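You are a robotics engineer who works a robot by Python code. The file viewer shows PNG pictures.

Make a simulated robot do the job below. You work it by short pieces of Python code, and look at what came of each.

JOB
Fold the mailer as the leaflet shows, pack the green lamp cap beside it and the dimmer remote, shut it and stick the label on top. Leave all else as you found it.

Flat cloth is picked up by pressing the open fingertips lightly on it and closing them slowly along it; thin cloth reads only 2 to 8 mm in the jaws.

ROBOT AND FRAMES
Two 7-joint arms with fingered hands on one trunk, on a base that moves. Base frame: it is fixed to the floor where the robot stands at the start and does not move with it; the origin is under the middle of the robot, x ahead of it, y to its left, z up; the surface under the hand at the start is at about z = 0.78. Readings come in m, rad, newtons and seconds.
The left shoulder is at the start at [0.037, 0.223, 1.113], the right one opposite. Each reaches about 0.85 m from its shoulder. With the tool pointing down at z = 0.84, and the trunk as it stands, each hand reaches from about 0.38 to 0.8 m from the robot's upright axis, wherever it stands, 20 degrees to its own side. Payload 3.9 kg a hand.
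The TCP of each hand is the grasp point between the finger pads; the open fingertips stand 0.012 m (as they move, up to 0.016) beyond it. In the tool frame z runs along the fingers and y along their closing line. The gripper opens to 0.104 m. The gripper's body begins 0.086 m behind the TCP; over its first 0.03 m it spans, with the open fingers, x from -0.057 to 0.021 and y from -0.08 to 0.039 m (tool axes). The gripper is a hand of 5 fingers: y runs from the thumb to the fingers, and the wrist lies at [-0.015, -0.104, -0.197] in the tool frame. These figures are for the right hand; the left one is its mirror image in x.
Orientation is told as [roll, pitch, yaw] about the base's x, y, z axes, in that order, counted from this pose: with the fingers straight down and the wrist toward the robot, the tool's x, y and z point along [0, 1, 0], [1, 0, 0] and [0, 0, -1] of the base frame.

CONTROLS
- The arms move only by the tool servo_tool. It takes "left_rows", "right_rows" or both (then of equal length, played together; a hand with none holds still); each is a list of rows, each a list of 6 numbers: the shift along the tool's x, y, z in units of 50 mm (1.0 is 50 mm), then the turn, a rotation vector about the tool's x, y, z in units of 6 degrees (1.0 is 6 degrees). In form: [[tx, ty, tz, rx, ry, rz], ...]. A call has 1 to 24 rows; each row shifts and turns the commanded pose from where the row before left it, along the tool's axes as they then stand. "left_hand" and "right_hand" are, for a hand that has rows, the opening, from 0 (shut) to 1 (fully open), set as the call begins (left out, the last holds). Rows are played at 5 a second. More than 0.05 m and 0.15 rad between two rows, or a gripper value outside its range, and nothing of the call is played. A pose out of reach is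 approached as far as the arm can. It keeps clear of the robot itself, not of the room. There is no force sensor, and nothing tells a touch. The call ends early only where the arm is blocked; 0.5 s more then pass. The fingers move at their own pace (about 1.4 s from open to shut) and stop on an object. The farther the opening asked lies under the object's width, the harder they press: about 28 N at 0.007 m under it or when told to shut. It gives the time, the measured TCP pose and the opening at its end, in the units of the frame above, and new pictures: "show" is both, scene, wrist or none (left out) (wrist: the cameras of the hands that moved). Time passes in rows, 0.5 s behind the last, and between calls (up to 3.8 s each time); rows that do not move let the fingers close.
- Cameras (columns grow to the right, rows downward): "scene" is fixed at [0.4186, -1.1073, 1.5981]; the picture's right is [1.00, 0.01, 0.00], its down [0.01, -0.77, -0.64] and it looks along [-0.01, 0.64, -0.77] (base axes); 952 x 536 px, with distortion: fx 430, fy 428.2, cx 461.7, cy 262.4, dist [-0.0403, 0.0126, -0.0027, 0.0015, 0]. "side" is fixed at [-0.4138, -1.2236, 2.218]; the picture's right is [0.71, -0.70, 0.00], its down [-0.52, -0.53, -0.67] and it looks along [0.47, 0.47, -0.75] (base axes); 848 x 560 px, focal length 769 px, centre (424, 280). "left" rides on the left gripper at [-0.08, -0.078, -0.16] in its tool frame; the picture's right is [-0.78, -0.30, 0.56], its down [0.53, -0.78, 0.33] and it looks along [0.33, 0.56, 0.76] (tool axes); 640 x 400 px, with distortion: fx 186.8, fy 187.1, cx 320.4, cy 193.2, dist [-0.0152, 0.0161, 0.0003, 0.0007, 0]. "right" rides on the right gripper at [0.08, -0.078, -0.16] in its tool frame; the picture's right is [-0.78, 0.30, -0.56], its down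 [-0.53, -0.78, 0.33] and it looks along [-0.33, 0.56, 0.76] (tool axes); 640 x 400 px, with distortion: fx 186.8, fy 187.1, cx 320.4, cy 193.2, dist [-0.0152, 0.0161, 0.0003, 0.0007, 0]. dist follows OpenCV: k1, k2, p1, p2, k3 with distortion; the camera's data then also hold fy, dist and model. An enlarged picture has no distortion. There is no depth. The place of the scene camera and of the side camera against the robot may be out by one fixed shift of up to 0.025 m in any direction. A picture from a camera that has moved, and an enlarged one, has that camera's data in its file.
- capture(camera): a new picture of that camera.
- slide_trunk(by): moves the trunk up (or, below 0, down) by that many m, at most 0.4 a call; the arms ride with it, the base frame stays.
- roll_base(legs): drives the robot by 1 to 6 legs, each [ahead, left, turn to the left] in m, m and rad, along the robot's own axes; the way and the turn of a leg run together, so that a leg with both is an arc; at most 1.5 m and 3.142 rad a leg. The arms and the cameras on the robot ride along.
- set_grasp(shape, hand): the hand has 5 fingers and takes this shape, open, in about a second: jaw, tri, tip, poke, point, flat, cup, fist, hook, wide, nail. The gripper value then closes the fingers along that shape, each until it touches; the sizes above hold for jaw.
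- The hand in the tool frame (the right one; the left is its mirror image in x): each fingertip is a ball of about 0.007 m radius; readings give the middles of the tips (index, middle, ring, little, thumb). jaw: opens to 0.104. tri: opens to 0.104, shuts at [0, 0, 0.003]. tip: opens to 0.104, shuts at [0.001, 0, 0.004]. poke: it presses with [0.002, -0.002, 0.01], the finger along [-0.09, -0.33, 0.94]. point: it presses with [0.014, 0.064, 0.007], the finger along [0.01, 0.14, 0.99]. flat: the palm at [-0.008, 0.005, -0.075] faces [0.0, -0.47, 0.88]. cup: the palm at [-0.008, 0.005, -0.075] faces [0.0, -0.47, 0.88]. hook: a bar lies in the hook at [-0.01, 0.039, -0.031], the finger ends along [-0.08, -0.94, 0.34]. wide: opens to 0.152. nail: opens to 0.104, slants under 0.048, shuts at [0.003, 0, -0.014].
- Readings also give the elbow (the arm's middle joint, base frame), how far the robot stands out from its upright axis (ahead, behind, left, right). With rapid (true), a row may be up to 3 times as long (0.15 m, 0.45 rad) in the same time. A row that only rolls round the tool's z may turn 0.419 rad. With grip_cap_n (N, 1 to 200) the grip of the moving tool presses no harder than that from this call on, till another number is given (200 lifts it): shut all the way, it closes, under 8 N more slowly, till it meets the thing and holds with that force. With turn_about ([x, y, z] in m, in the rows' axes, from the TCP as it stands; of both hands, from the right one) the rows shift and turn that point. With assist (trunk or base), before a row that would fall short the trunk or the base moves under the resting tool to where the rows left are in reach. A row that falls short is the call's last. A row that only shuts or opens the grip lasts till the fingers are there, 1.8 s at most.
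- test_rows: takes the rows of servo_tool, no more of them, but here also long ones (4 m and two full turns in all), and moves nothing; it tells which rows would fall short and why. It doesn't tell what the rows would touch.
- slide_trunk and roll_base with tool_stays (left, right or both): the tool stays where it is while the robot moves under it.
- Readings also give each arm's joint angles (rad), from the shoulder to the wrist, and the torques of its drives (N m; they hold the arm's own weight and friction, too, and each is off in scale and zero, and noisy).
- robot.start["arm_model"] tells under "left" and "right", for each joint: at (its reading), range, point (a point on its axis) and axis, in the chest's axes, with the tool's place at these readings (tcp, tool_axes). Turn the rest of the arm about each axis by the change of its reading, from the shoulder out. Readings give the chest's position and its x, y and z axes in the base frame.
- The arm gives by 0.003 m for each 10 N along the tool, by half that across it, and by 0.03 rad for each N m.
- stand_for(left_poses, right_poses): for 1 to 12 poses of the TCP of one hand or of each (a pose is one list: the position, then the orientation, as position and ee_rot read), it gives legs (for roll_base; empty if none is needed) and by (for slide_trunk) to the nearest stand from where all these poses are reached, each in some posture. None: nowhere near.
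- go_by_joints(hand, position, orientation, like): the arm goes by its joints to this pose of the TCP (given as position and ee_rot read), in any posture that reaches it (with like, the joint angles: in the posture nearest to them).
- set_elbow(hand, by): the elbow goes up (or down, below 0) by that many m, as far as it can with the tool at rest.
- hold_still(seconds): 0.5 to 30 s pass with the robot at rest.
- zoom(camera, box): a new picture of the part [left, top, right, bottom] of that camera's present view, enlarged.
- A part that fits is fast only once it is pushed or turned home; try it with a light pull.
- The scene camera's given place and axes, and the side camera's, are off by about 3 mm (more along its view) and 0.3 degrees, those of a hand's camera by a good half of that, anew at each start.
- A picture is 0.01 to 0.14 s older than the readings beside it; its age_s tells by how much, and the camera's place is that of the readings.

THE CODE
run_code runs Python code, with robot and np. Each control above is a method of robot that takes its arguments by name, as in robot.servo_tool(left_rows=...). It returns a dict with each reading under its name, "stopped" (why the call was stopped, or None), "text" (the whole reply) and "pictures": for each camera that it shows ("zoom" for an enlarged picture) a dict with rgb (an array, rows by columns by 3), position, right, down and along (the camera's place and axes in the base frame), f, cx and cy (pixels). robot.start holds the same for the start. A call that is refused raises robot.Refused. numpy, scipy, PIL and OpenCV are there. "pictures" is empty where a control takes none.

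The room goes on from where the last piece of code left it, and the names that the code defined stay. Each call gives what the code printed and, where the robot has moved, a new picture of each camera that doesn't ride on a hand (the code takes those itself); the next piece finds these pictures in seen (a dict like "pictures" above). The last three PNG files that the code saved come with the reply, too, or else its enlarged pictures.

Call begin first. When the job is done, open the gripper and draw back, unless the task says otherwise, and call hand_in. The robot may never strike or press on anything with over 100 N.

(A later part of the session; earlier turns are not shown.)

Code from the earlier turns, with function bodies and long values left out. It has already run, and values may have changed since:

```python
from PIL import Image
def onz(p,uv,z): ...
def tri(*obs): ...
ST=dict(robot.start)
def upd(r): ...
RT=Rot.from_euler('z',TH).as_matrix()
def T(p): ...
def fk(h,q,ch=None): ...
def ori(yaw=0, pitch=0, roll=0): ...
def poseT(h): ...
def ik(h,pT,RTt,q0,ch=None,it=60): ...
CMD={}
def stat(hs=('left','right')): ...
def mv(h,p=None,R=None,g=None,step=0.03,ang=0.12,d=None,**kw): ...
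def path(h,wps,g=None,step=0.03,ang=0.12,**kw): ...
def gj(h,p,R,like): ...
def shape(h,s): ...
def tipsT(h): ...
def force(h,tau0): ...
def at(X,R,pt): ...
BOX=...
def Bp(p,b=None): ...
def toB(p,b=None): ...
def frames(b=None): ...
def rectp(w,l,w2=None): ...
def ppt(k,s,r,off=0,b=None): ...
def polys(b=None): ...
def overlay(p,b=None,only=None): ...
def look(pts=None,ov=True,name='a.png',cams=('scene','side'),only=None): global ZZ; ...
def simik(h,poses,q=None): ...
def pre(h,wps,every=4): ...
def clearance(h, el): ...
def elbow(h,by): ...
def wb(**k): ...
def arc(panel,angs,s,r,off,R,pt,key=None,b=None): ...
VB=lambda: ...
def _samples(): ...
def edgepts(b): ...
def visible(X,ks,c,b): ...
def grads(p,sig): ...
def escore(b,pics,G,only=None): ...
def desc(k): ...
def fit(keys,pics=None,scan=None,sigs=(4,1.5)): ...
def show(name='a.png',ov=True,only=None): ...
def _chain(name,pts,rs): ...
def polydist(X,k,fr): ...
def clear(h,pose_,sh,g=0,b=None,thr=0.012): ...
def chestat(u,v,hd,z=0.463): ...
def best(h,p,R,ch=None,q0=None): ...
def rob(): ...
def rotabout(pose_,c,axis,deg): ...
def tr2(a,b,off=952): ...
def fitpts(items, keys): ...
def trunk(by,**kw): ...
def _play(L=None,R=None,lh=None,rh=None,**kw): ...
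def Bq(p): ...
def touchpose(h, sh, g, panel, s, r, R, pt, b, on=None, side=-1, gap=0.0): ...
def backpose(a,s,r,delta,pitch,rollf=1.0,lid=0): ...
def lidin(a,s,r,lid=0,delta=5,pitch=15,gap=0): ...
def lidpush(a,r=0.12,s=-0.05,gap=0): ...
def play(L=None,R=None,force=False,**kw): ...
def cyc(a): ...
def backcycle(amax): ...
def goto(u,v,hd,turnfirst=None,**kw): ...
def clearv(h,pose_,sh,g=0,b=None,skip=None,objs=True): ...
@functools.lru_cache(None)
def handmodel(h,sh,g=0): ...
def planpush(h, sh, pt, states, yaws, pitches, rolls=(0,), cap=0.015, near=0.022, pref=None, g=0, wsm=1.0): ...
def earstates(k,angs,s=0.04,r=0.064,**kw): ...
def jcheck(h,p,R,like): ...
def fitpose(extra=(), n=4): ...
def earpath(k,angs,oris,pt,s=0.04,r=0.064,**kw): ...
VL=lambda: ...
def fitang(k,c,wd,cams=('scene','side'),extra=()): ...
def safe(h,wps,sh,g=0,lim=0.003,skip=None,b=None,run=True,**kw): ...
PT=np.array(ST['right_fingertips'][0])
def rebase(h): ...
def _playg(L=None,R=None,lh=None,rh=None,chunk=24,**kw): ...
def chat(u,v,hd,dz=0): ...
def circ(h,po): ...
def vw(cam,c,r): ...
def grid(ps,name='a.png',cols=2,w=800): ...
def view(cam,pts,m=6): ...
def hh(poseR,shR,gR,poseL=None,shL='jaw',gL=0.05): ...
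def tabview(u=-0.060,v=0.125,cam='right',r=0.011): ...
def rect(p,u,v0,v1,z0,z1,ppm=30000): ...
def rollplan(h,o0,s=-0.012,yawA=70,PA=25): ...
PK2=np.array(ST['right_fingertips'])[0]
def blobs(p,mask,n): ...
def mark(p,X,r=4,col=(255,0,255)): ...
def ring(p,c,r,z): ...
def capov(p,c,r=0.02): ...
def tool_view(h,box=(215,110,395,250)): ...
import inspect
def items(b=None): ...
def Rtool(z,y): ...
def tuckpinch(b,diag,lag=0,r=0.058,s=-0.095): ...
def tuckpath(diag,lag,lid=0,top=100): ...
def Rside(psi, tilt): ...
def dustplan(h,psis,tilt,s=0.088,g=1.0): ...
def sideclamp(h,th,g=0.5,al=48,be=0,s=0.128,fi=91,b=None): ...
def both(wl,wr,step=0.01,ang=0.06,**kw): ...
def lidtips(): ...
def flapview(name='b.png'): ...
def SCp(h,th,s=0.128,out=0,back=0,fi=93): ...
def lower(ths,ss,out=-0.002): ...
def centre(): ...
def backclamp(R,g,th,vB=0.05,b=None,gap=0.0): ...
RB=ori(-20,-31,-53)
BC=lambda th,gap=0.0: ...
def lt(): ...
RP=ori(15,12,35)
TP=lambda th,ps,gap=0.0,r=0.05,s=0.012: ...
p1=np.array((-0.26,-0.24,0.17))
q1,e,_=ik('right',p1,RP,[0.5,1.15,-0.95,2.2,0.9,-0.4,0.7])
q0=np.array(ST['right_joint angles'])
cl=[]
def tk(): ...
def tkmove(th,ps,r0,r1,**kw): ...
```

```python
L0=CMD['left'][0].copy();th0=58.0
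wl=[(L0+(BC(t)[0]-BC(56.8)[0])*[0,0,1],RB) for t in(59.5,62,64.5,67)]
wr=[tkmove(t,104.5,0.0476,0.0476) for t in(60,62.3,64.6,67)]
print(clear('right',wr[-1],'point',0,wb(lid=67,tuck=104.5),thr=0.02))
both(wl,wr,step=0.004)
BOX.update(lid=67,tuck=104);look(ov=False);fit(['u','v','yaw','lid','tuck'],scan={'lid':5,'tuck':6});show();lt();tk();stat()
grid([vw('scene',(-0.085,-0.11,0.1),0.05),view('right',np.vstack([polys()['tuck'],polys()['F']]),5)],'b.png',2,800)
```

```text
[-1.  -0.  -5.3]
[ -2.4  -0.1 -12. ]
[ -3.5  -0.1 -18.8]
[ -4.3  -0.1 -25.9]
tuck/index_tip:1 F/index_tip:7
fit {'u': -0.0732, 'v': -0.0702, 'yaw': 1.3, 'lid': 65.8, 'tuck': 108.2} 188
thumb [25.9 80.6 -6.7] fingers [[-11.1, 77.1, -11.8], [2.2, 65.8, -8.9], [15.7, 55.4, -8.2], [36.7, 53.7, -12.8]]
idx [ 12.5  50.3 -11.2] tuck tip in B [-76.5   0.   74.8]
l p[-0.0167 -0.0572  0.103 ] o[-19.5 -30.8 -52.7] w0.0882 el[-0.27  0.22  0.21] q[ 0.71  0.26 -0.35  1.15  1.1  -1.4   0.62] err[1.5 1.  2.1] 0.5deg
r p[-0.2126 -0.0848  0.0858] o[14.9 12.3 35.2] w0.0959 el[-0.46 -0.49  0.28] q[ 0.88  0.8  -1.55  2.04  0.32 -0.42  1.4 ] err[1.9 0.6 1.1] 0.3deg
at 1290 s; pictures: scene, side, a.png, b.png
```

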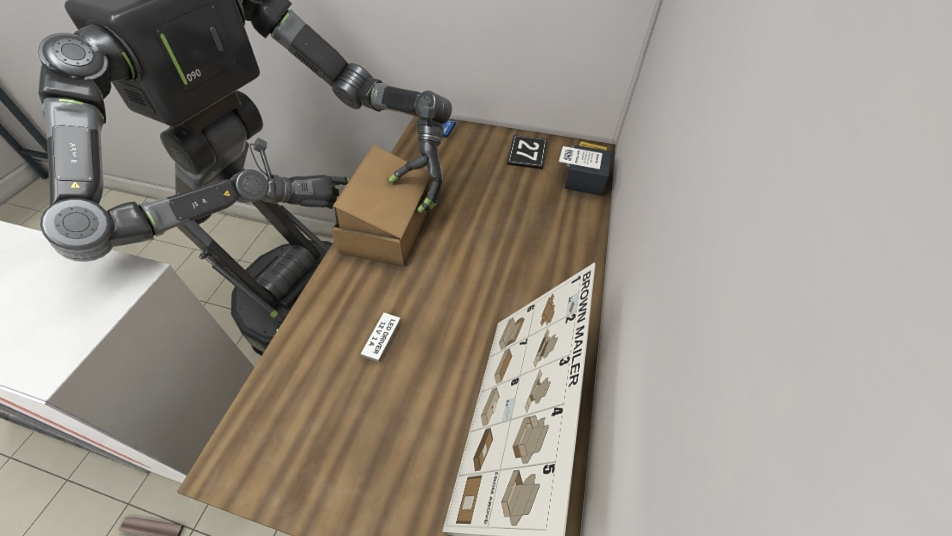

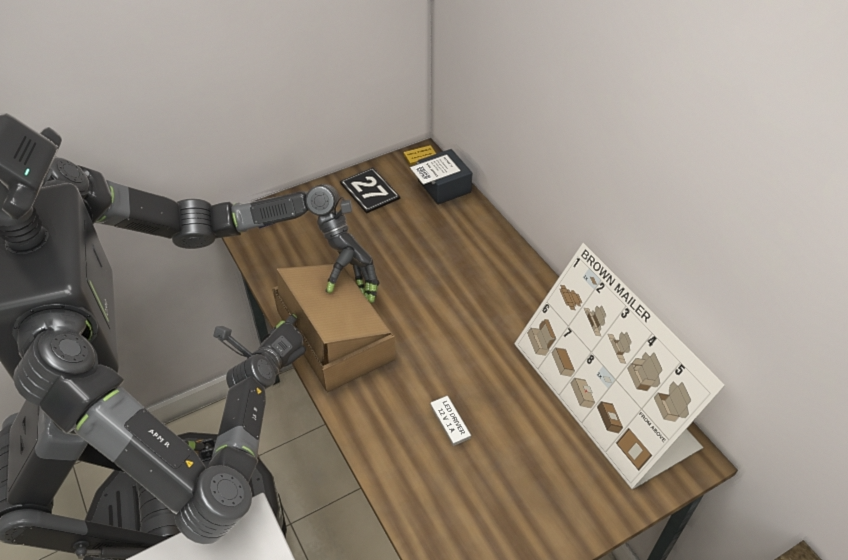

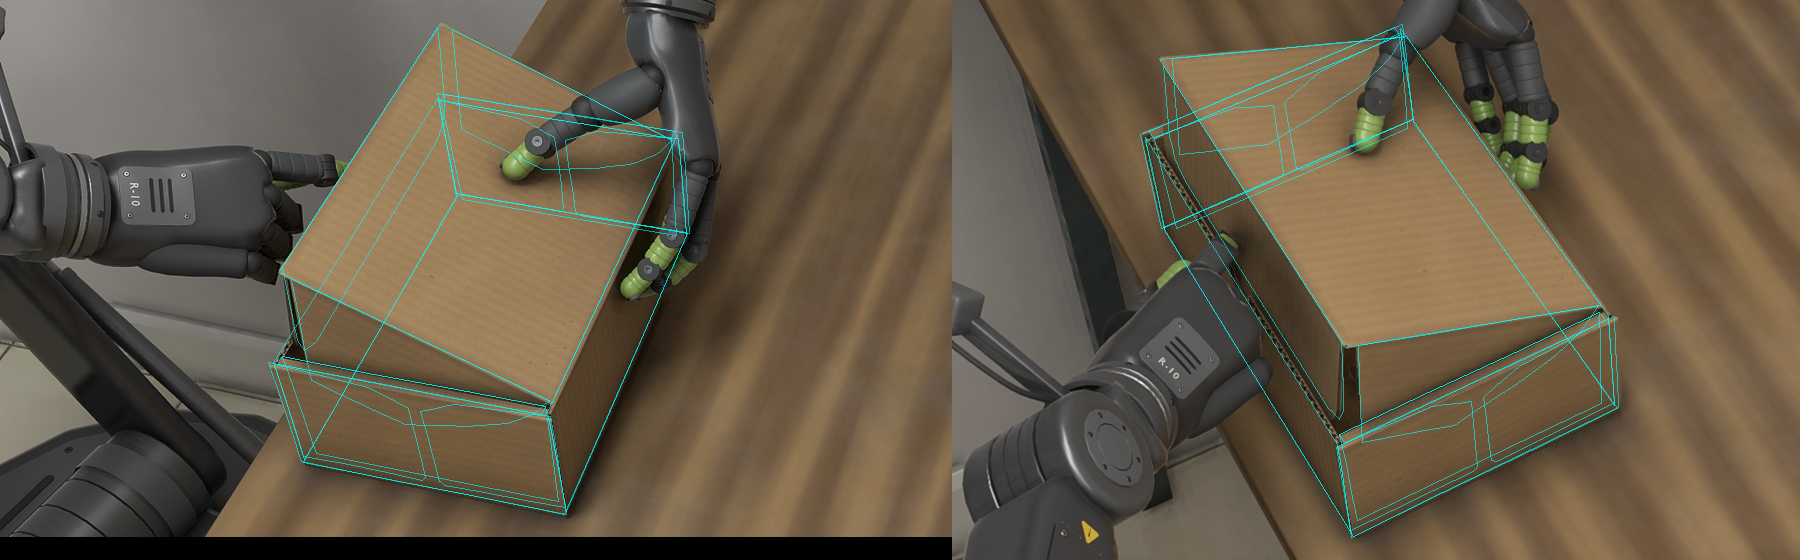

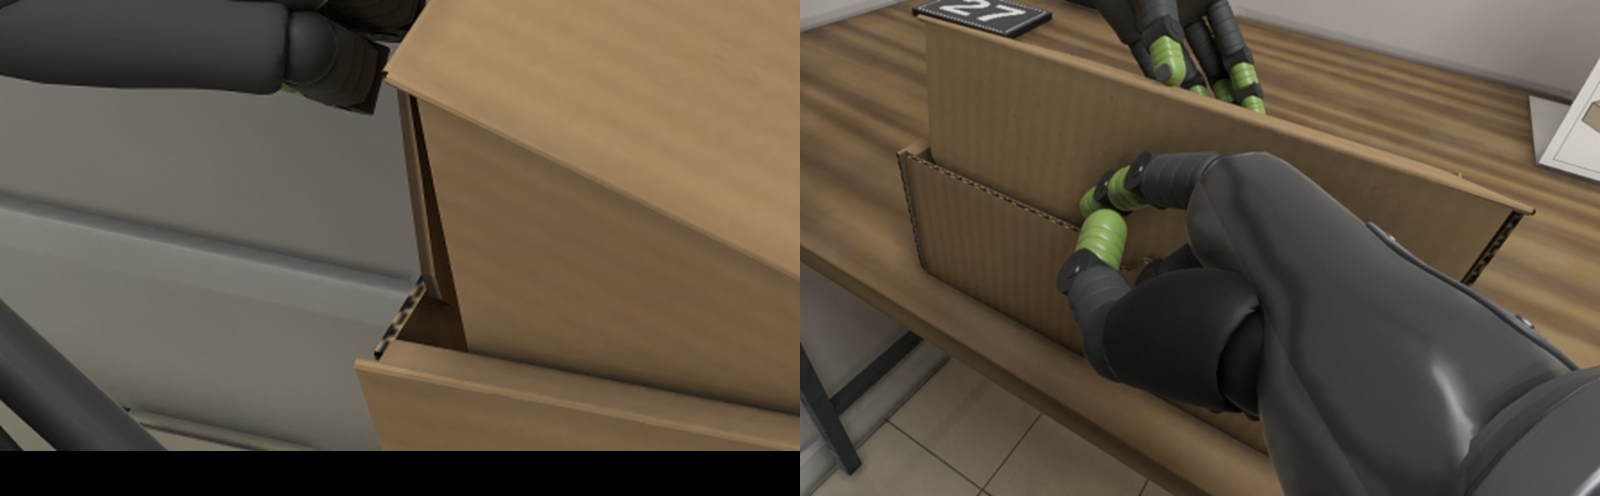

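```python
mv('right',d=(-0.012,0,0.003),step=0.004)
BOX.update(tuck=101)
LP=lambda th,gap=0.0,s=0.148,R=RP,v=-0.01: at(ppt('lid',v,s,-0.0068-gap,wb(lid=th)),R,PT)
for th in(66,80,90): print(clear('right',LP(th),'point',0,wb(lid=th,tuck=180-th-3),thr=0.02),hh(LP(th),'point',0,None,'jaw',0.85))
wr=[(CMD['right'][0]+[-0.012,0,0.02],RP),(CMD['right'][0]+[-0.012,0,0.075],RP),LP(66,0.015)]
safe('right',wr,'point',0,chunk=4,lim=0.002)
look(ov=False);fit(['u','v','yaw','lid'],scan={'lid':5});show();lt();stat()
```

```text
tuck/ring:-8 lid/little:-8 dR/little:14 (60, 'index_tip', 'thumb_tip')
lid/ring:-9 tuck/ring:-8 dR/little:17 F/ring:18 (67, 'index_tip', 'thumb_tip')
F/little:-6 lid/ring:-5 tuck/ring:-4 sR/little:17 iR/little:17 dR/little:19 (76, 'index_tip', 'thumb_tip')
[18. 25. 29. 33. 40. 24. 11.  7. -2.]
lid/ring:-2 tuck/ring:-1
Traceback (most recent call last):
  File "code229", line 6, in <module>
    safe('right',wr,'point',0,chunk=4,lim=0.002)
    ~~~~^^^^^^^^^^^^^^^^^^^^^^^^^^^^^^^^^^^^^^^^
  File "code88", line 6, in safe
    i=int(np.argmin(np.where(ok,9,cl)));print(np.round(cl*1000));print(clear(h,dense(h,wps,0.02,0.1)[i],sh,g,b));raise RuntimeError('path not clear')
                                                                                                                 ^^^^^^^^^^^^^^^^^^^^^^^^^^^^^^^^^^^^
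RuntimeError: path not clear
at 1292 s; pictures: scene, side
```

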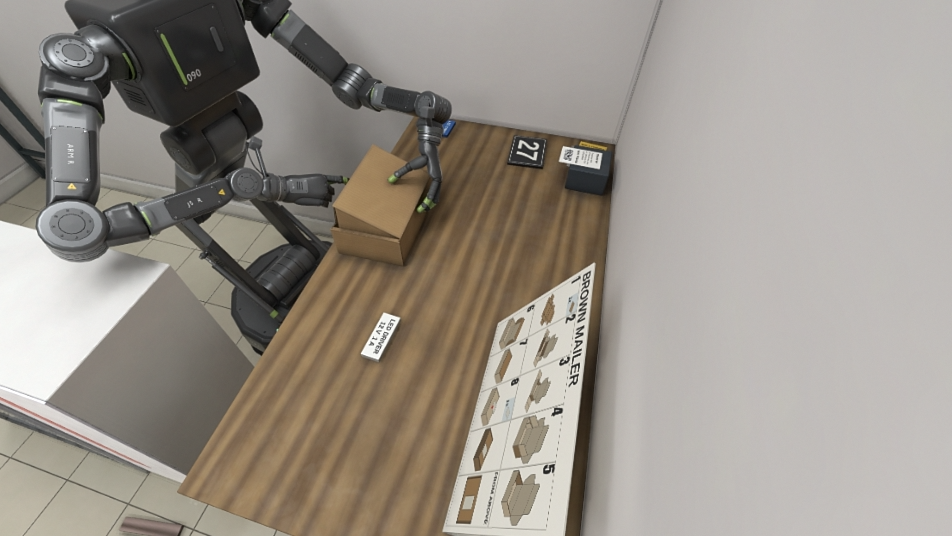

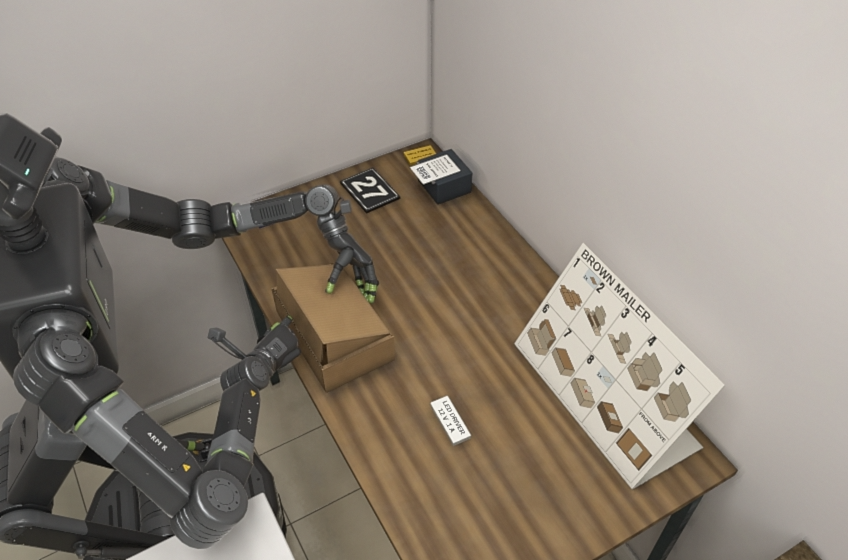

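```python
RK=ori(35,18,5)
LP=lambda th,gap=0.0,s=0.148,R=RK,v=-0.015: at(ppt('lid',v,s,-0.0068-gap,wb(lid=th)),R,PK2)
for th in(66,80,90): print(clear('right',LP(th),'poke',0,wb(lid=th,tuck=180-th-3),thr=0.02),hh(LP(th),'poke',0,None,'jaw',0.85))
w0=((-0.245,-0.11,0.17),ori(25,15,20))
pre('right',[w0,LP(66,0.02),LP(78),LP(90)],every=2)
safe('right',[(CMD['right'][0]+[-0.015,0,0.02],RP),w0],'point',0,chunk=4)
shape('right','poke')
safe('right',[(LP(66,0.03)[0]+[-0.03,0,0],RK),LP(66,0.012)],'poke',0,chunk=4)
look(ov=False);fit(['u','v','yaw','lid'],scan={'lid':5});show();lt();stat()
```

```text
lid/index_tip:-3 tuck/thumb:11 (65, 'index_tip', 'thumb_tip')
lid/index_tip:-2 tuck/index_tip:13 (57, 'middle', 'thumb_tip')
lid/index_tip:-2 tuck/index_tip:13 F/index_tip:15 (51, 'middle', 'thumb_tip')
0 [ 0.95  0.86 -1.58  2.18  0.34 -0.52  1.35] e0.000 el [-0.47 -0.51  0.31] wr [-0.33 -0.24  0.25]
2 [ 1.17  0.93 -1.63  2.35  0.47 -0.66  1.23] e0.000 el [-0.46 -0.52  0.36] wr [-0.34 -0.25  0.32]
4 [ 1.26  0.81 -1.66  2.2   0.54 -0.65  1.13] e0.000 el [-0.42 -0.51  0.37] wr [-0.3  -0.23  0.32]
6 [ 1.35  0.7  -1.69  2.04  0.6  -0.62  1.02] e0.000 el [-0.39 -0.48  0.38] wr [-0.25 -0.22  0.33]
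8 [ 1.31  0.65 -1.71  1.96  0.55 -0.59  0.99] e0.000 el [-0.38 -0.47  0.37] wr [-0.24 -0.21  0.3 ]
10 [ 1.2   0.65 -1.7   1.94  0.42 -0.57  1.02] e0.000 el [-0.39 -0.47  0.34] wr [-0.25 -0.21  0.27]
11 [ 1.16  0.64 -1.7   1.92  0.37 -0.55  1.02] e0.000 el [-0.39 -0.47  0.33] wr [-0.25 -0.21  0.25]
fit {'u': -0.0747, 'v': -0.0706, 'yaw': 1.1, 'lid': 66.3} 129
thumb [26.2 79.1 -6.8] fingers [[-10.9, 76.2, -13.0], [2.4, 64.9, -10.1], [14.7, 55.3, -9.2], [36.7, 52.6, -13.9]]
l p[-0.0171 -0.0575  0.102 ] o[-19.8 -30.7 -53. ] w0.0884 el[-0.27  0.23  0.21] q[ 0.71  0.26 -0.35  1.16  1.1  -1.4   0.62] err[1.2 0.7 1.1] 0.4deg
r p[-0.1174 -0.0927  0.1669] o[34.8 18.   5.1] w0.0001 el[-0.38 -0.47  0.38] q[ 1.37  0.64 -1.71  1.96  0.61 -0.6   0.97] err[ 2.6 -1.5 -0.4] 0.2deg
at 1298 s; pictures: scene, side, a.png
```

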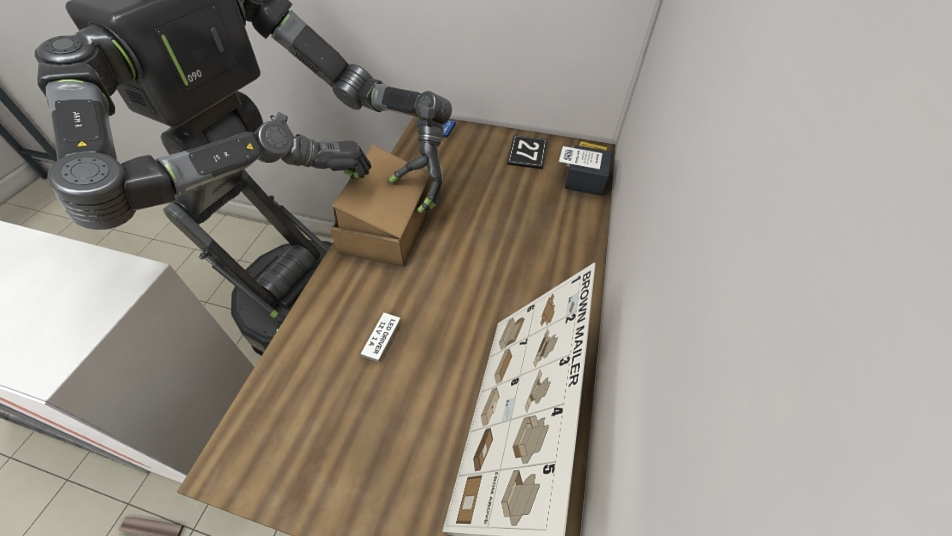

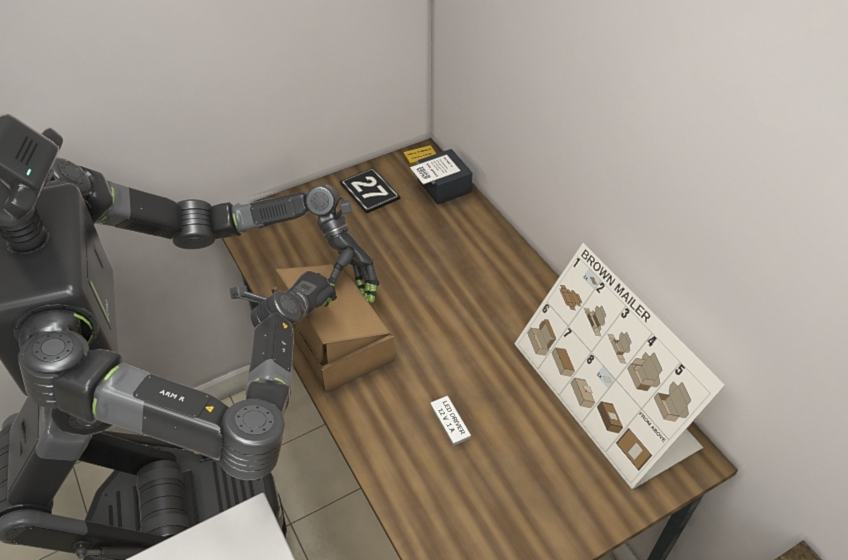

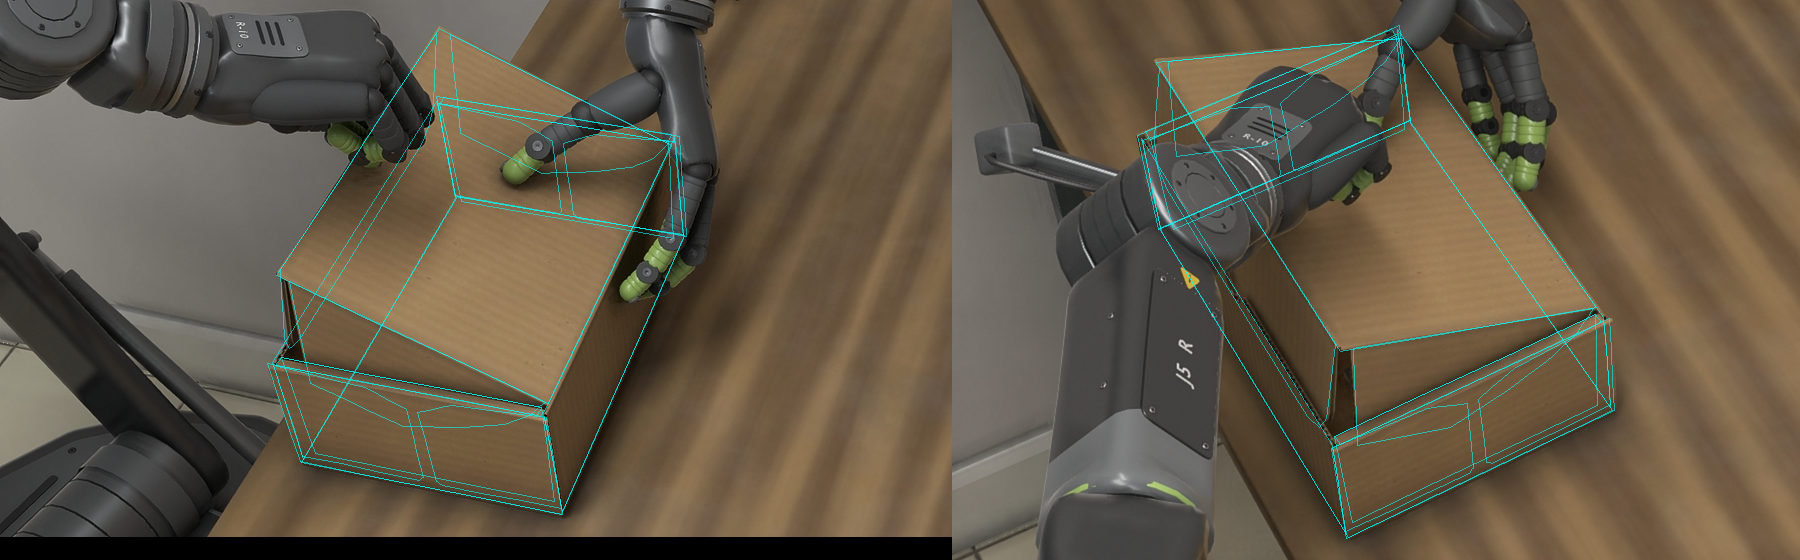

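```python
tauR=np.array(ST['right_joint torques'])
path('right',[LP(t,s=s) for t,s in((66,.15),(70,.15),(74,.1495),(78,.149),(82,.1485))],step=0.006,chunk=6)
print(force('right',tauR).round(1));stat(('right',))
BOX.update(lid=81,tuck=96);look(ov=False);fit(['u','v','yaw','lid','F'],scan={'lid':5});show()
grid([vw('scene',(-0.085,-0.11,0.07),0.06),view('right',np.vstack([polys()['lid'],polys()['F']]),5)],'b.png',2,800)
```

```text
[-1.5 -0.6 -2. ]
r p[-0.1366 -0.0936  0.1163] o[34.8 18.   5.1] w0.0001 el[-0.39 -0.47  0.34] q[ 1.2   0.66 -1.68  1.96  0.44 -0.58  1.  ] err[ 2.6 -1.9 -0.7] 0.2deg
fit {'u': -0.0754, 'v': -0.0685, 'yaw': 1.3, 'lid': 83.6, 'F': 89.3} 113
at 1301 s; pictures: scene, side, a.png, b.png
```

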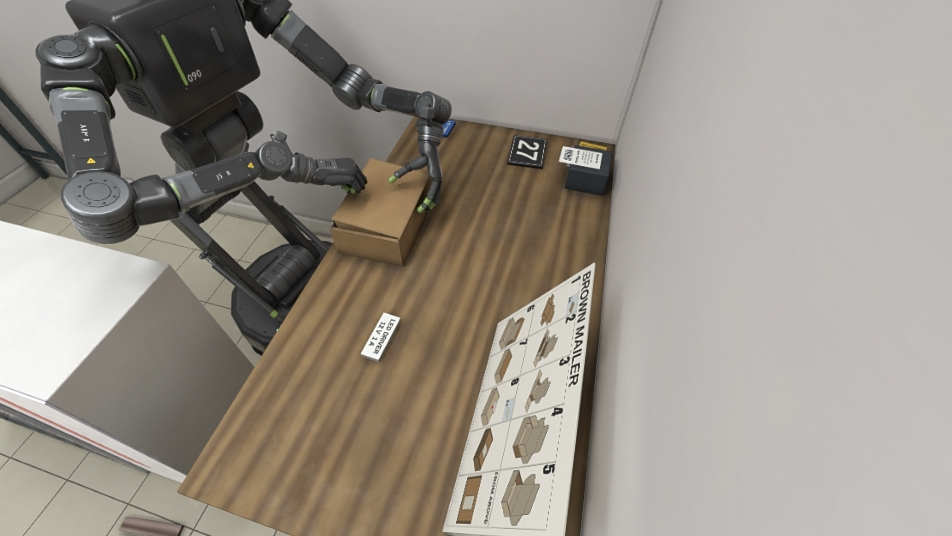

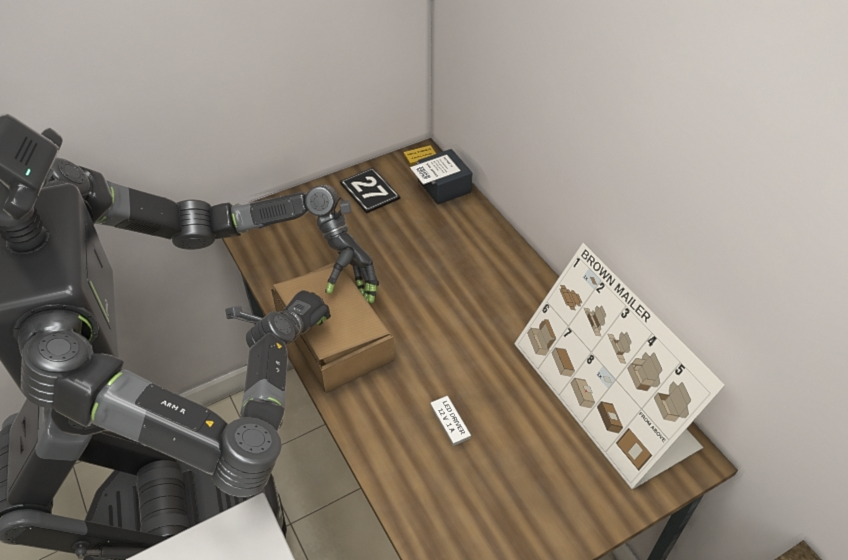

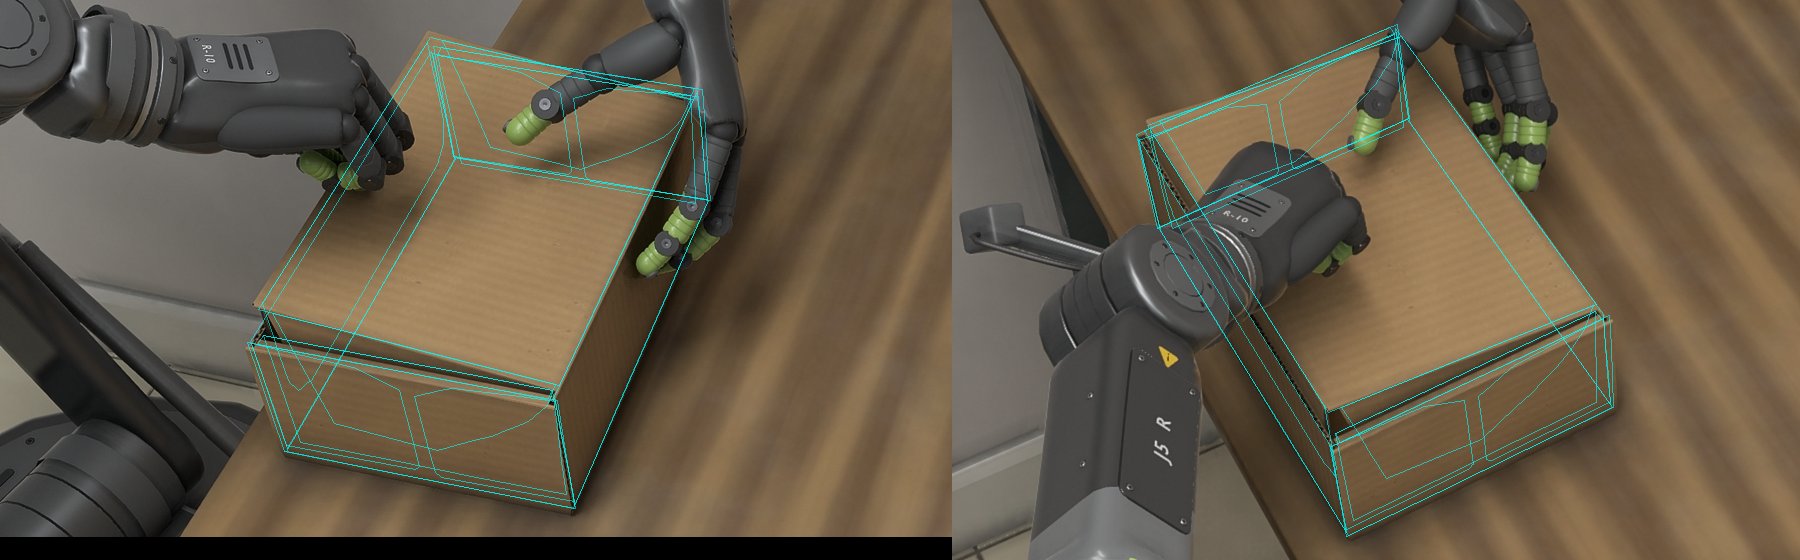

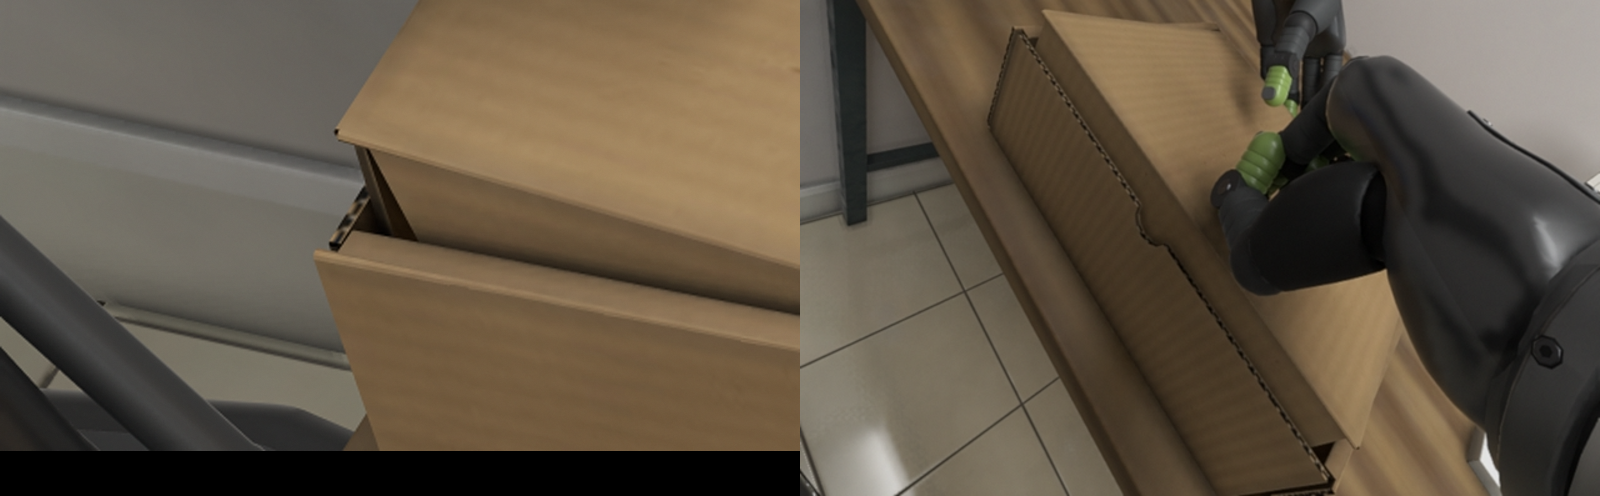

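```python
BOX.update(u=-0.0745,v=-0.0702,yaw=1.3,F=90)
path('right',[LP(86),LP(88)],step=0.005)
for t in(89,90,91,92,93):
    path('right',[LP(t)]);F=force('right',tauR);print(t,((poseT('right')[0]-CMD['right'][0])*1000).round(1),F.round(1),(tipsT('right')[0]*1000).round(1))
    if F[2]<-8: break
BOX.update(lid=90,tuck=88)
grid([vw('scene',(0,0,0.05),0.15),vw('side',(0,0,0.05),0.15),vw('scene',(-0.085,-0.11,0.07),0.06),view('right',np.vstack([polys()['lid'],polys()['F']]),5)],'b.png',2,800)
```

```text
89 [ 1.1 -1.1 -0.8] [-1.   0.9 -2.4] [-139.   -89.9   95.5]
90 [ 2.6 -0.1  1. ] [-3.2 -0.6 -2.2] [-137.6  -88.8   94.7]
91 [ 0.8 -0.6 -0.7] [-2.1  1.2 -2.1] [-139.4  -89.4   90.4]
92 [ 1.2 -0.6  0.5] [-4.1 -1.9 -0.9] [-139.   -89.4   89. ]
93 [ 0.3 -0.7  2.4] [-3.6 -1.3 -3.7] [-141.   -90.2   88.9]
at 1306 s; pictures: scene, side, b.png
```

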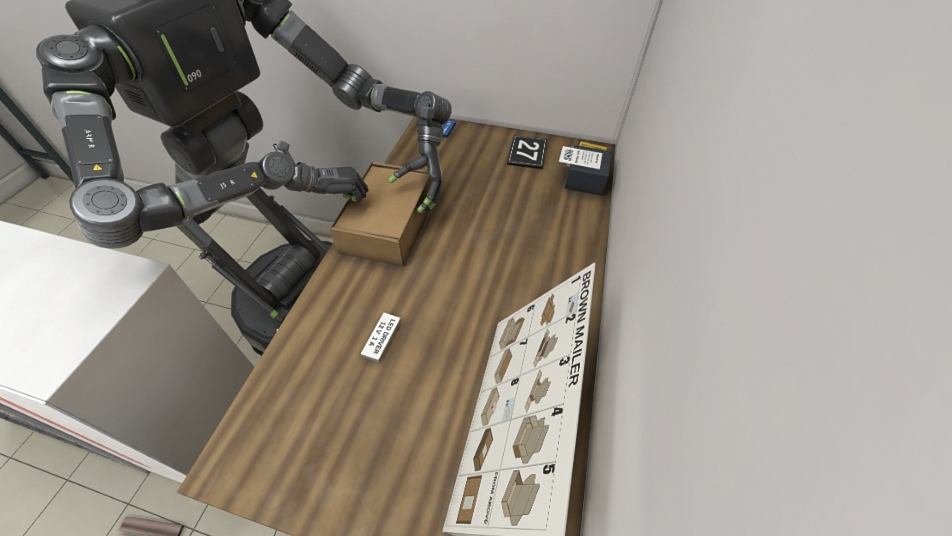

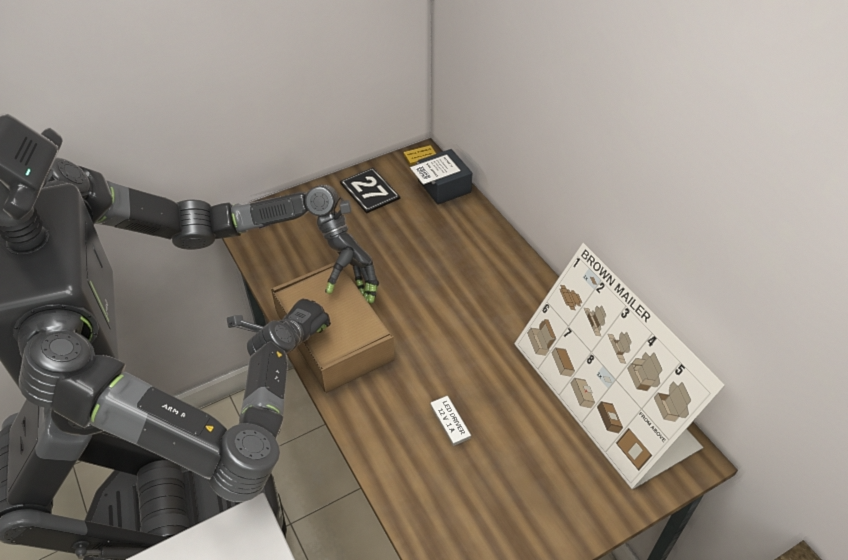

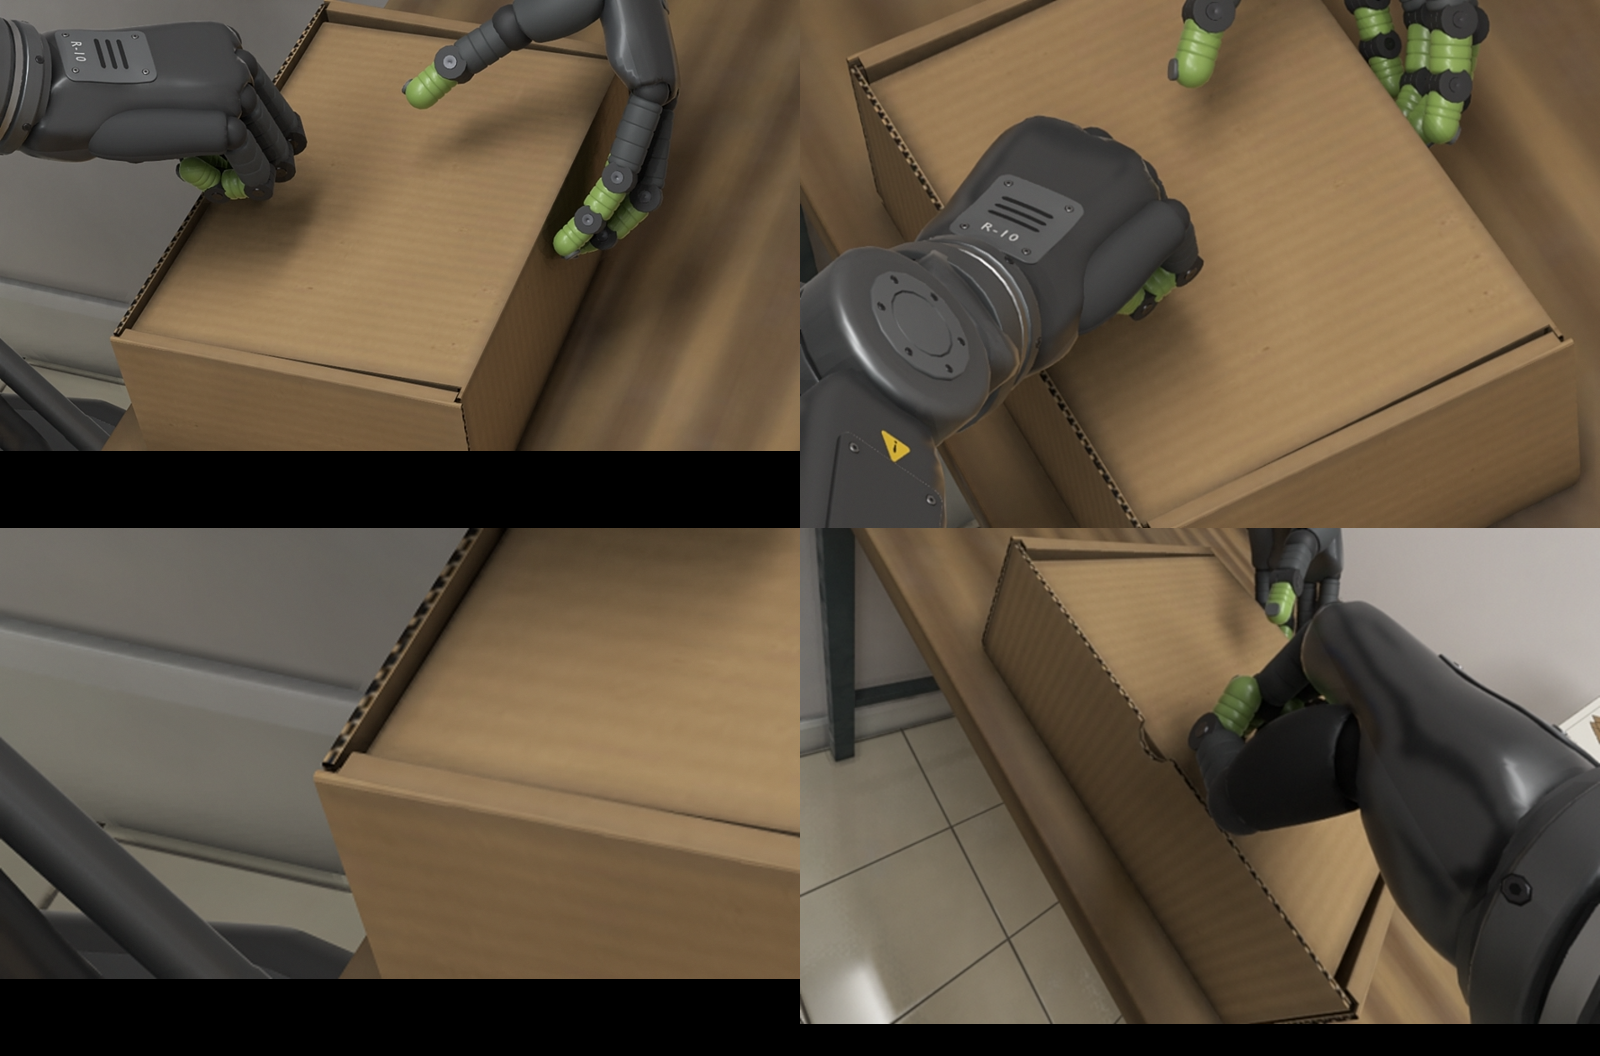

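```python
mv('right',d=(0,0,0.02),step=0.005)
mv('right',d=(-0.05,-0.12,0.05),chunk=4)
mv('left',d=(0.015,0,0.015),step=0.01);mv('left',d=(0,0.10,0.09),chunk=4)
z1=vw('scene',(-0.085,-0.11,0.07),0.06)
upd(robot.hold_still(seconds=10))
z2=vw('scene',(-0.085,-0.11,0.07),0.06)
BOX.update(lid=92,tuck=86)
grid([z1,z2,vw('scene',(0,0,0.05),0.18),vw('side',(0,0,0.05),0.18)],'b.png',2,800);stat()
```

```text
l p[-0.0031  0.0415  0.2089] o[-19.8 -30.5 -53. ] w0.0889 el[-0.25  0.28  0.24] q[ 0.8   0.44 -0.23  1.28  1.24 -1.65  0.68] err[ 0.1 -0.3  3. ] 0.5deg
r p[-0.1882 -0.2123  0.1598] o[34.8 18.   5.2] w0.0001 el[-0.49 -0.55  0.41] q[ 1.46  1.08 -1.88  2.16  0.69 -0.36  0.79] err[ 2.3 -0.7  1.2] 0.2deg
at 1323 s; pictures: scene, side, b.png
```

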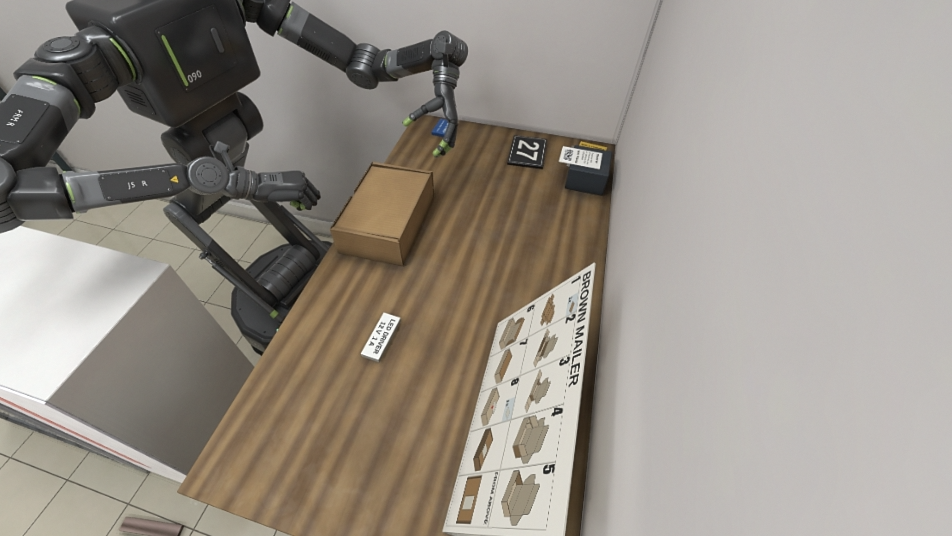

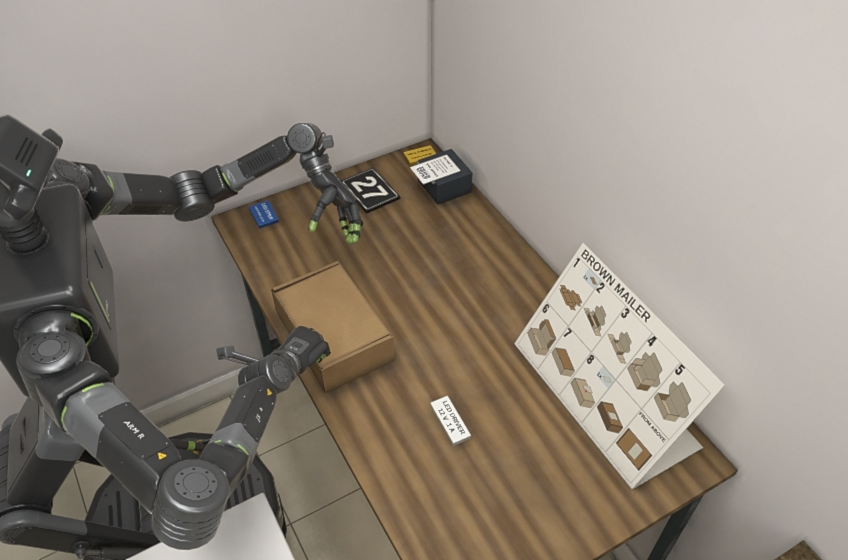

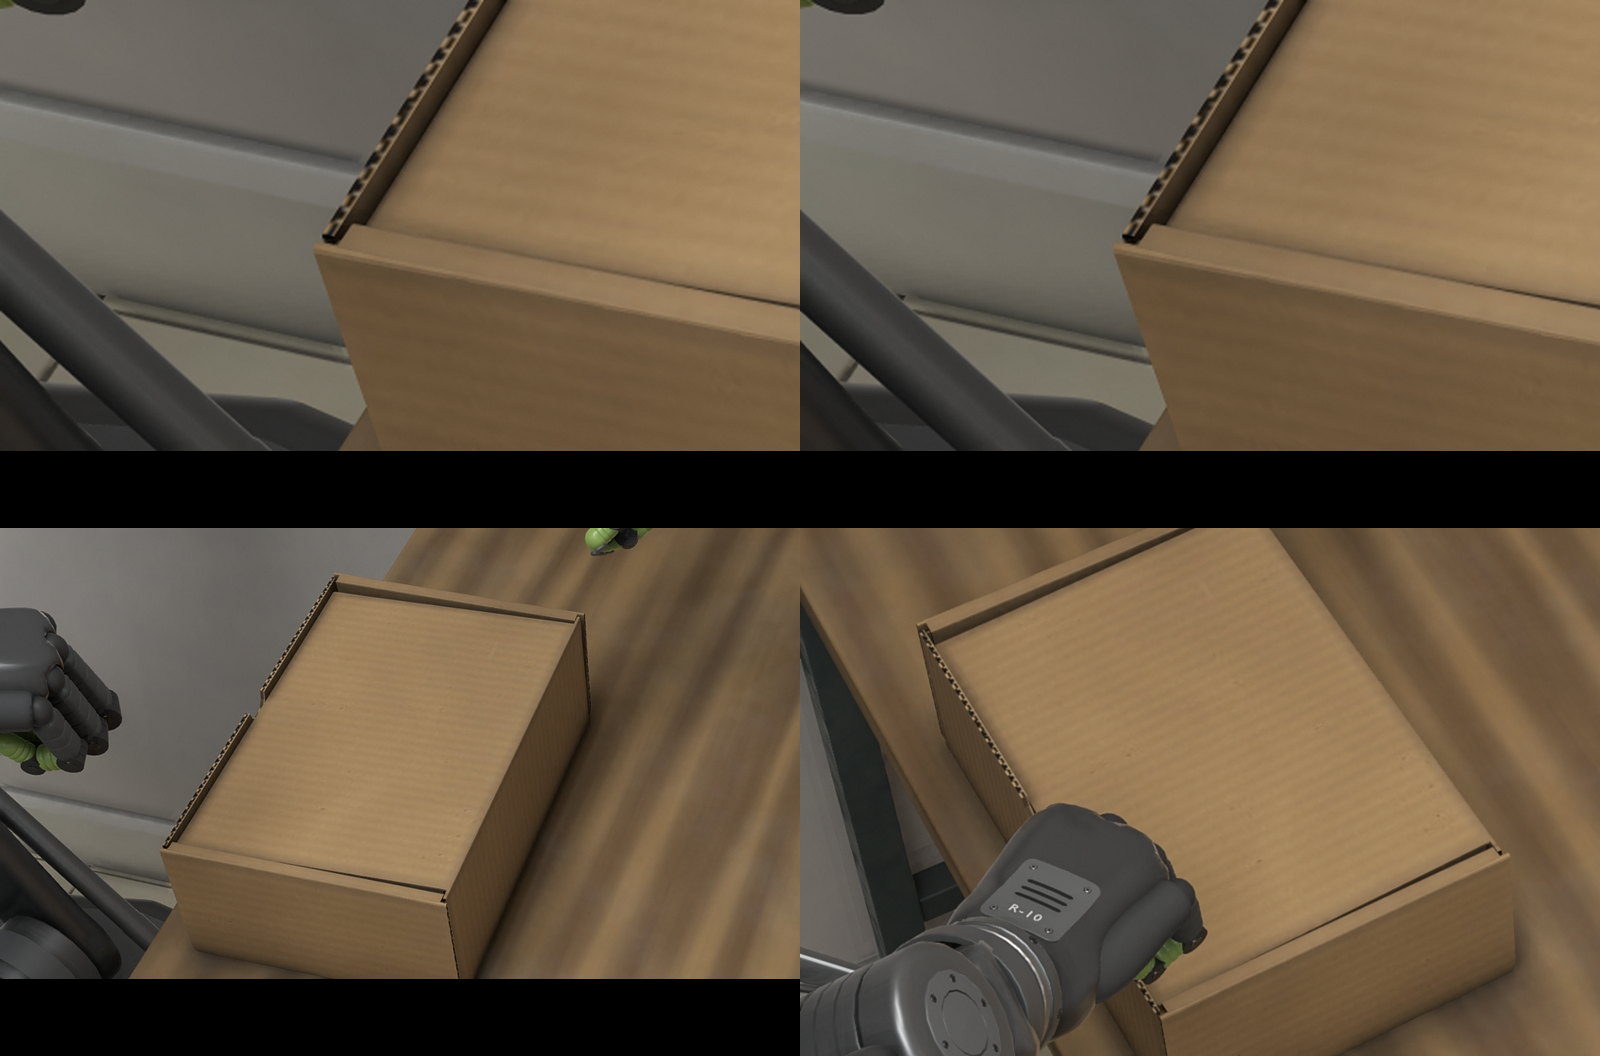

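```python
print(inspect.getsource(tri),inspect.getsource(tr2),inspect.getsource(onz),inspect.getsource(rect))
pts=np.array([[0.28,0.18,0.1],[0.28,0.34,0.1],[0.5,0.18,0],[0.5,0.34,0.1],[0.36,0.18,0],[0.5,0.18,0.1]])
D1=view('scene',pts,3);D2=view('side',pts,3)
print(D1['rgb'].shape,D2['rgb'].shape)
Image.fromarray(D1['rgb']).save('a.png');Image.fromarray(D2['rgb']).save('b.png')
```

```text
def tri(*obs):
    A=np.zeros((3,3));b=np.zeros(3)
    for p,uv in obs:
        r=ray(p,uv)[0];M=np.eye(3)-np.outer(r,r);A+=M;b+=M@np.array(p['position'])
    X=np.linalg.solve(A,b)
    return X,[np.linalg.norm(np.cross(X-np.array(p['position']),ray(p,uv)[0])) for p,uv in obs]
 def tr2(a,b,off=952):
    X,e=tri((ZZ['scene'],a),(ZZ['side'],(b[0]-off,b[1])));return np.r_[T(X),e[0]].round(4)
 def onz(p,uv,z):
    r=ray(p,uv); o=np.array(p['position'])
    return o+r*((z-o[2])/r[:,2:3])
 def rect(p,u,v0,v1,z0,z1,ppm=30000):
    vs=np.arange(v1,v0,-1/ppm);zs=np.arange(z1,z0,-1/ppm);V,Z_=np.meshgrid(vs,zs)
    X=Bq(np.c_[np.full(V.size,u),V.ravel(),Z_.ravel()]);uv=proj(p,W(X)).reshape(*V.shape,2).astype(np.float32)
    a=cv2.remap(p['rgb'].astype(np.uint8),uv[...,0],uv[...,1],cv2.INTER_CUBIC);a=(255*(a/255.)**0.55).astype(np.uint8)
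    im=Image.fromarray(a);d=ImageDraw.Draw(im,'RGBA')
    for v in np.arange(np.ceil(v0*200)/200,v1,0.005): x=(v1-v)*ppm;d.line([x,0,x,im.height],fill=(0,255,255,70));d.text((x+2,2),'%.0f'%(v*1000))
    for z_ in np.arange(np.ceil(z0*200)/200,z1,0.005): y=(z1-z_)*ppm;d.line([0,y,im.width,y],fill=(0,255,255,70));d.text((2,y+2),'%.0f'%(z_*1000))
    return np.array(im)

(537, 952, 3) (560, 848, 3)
at 1323 s; pictures: a.png, b.png
```

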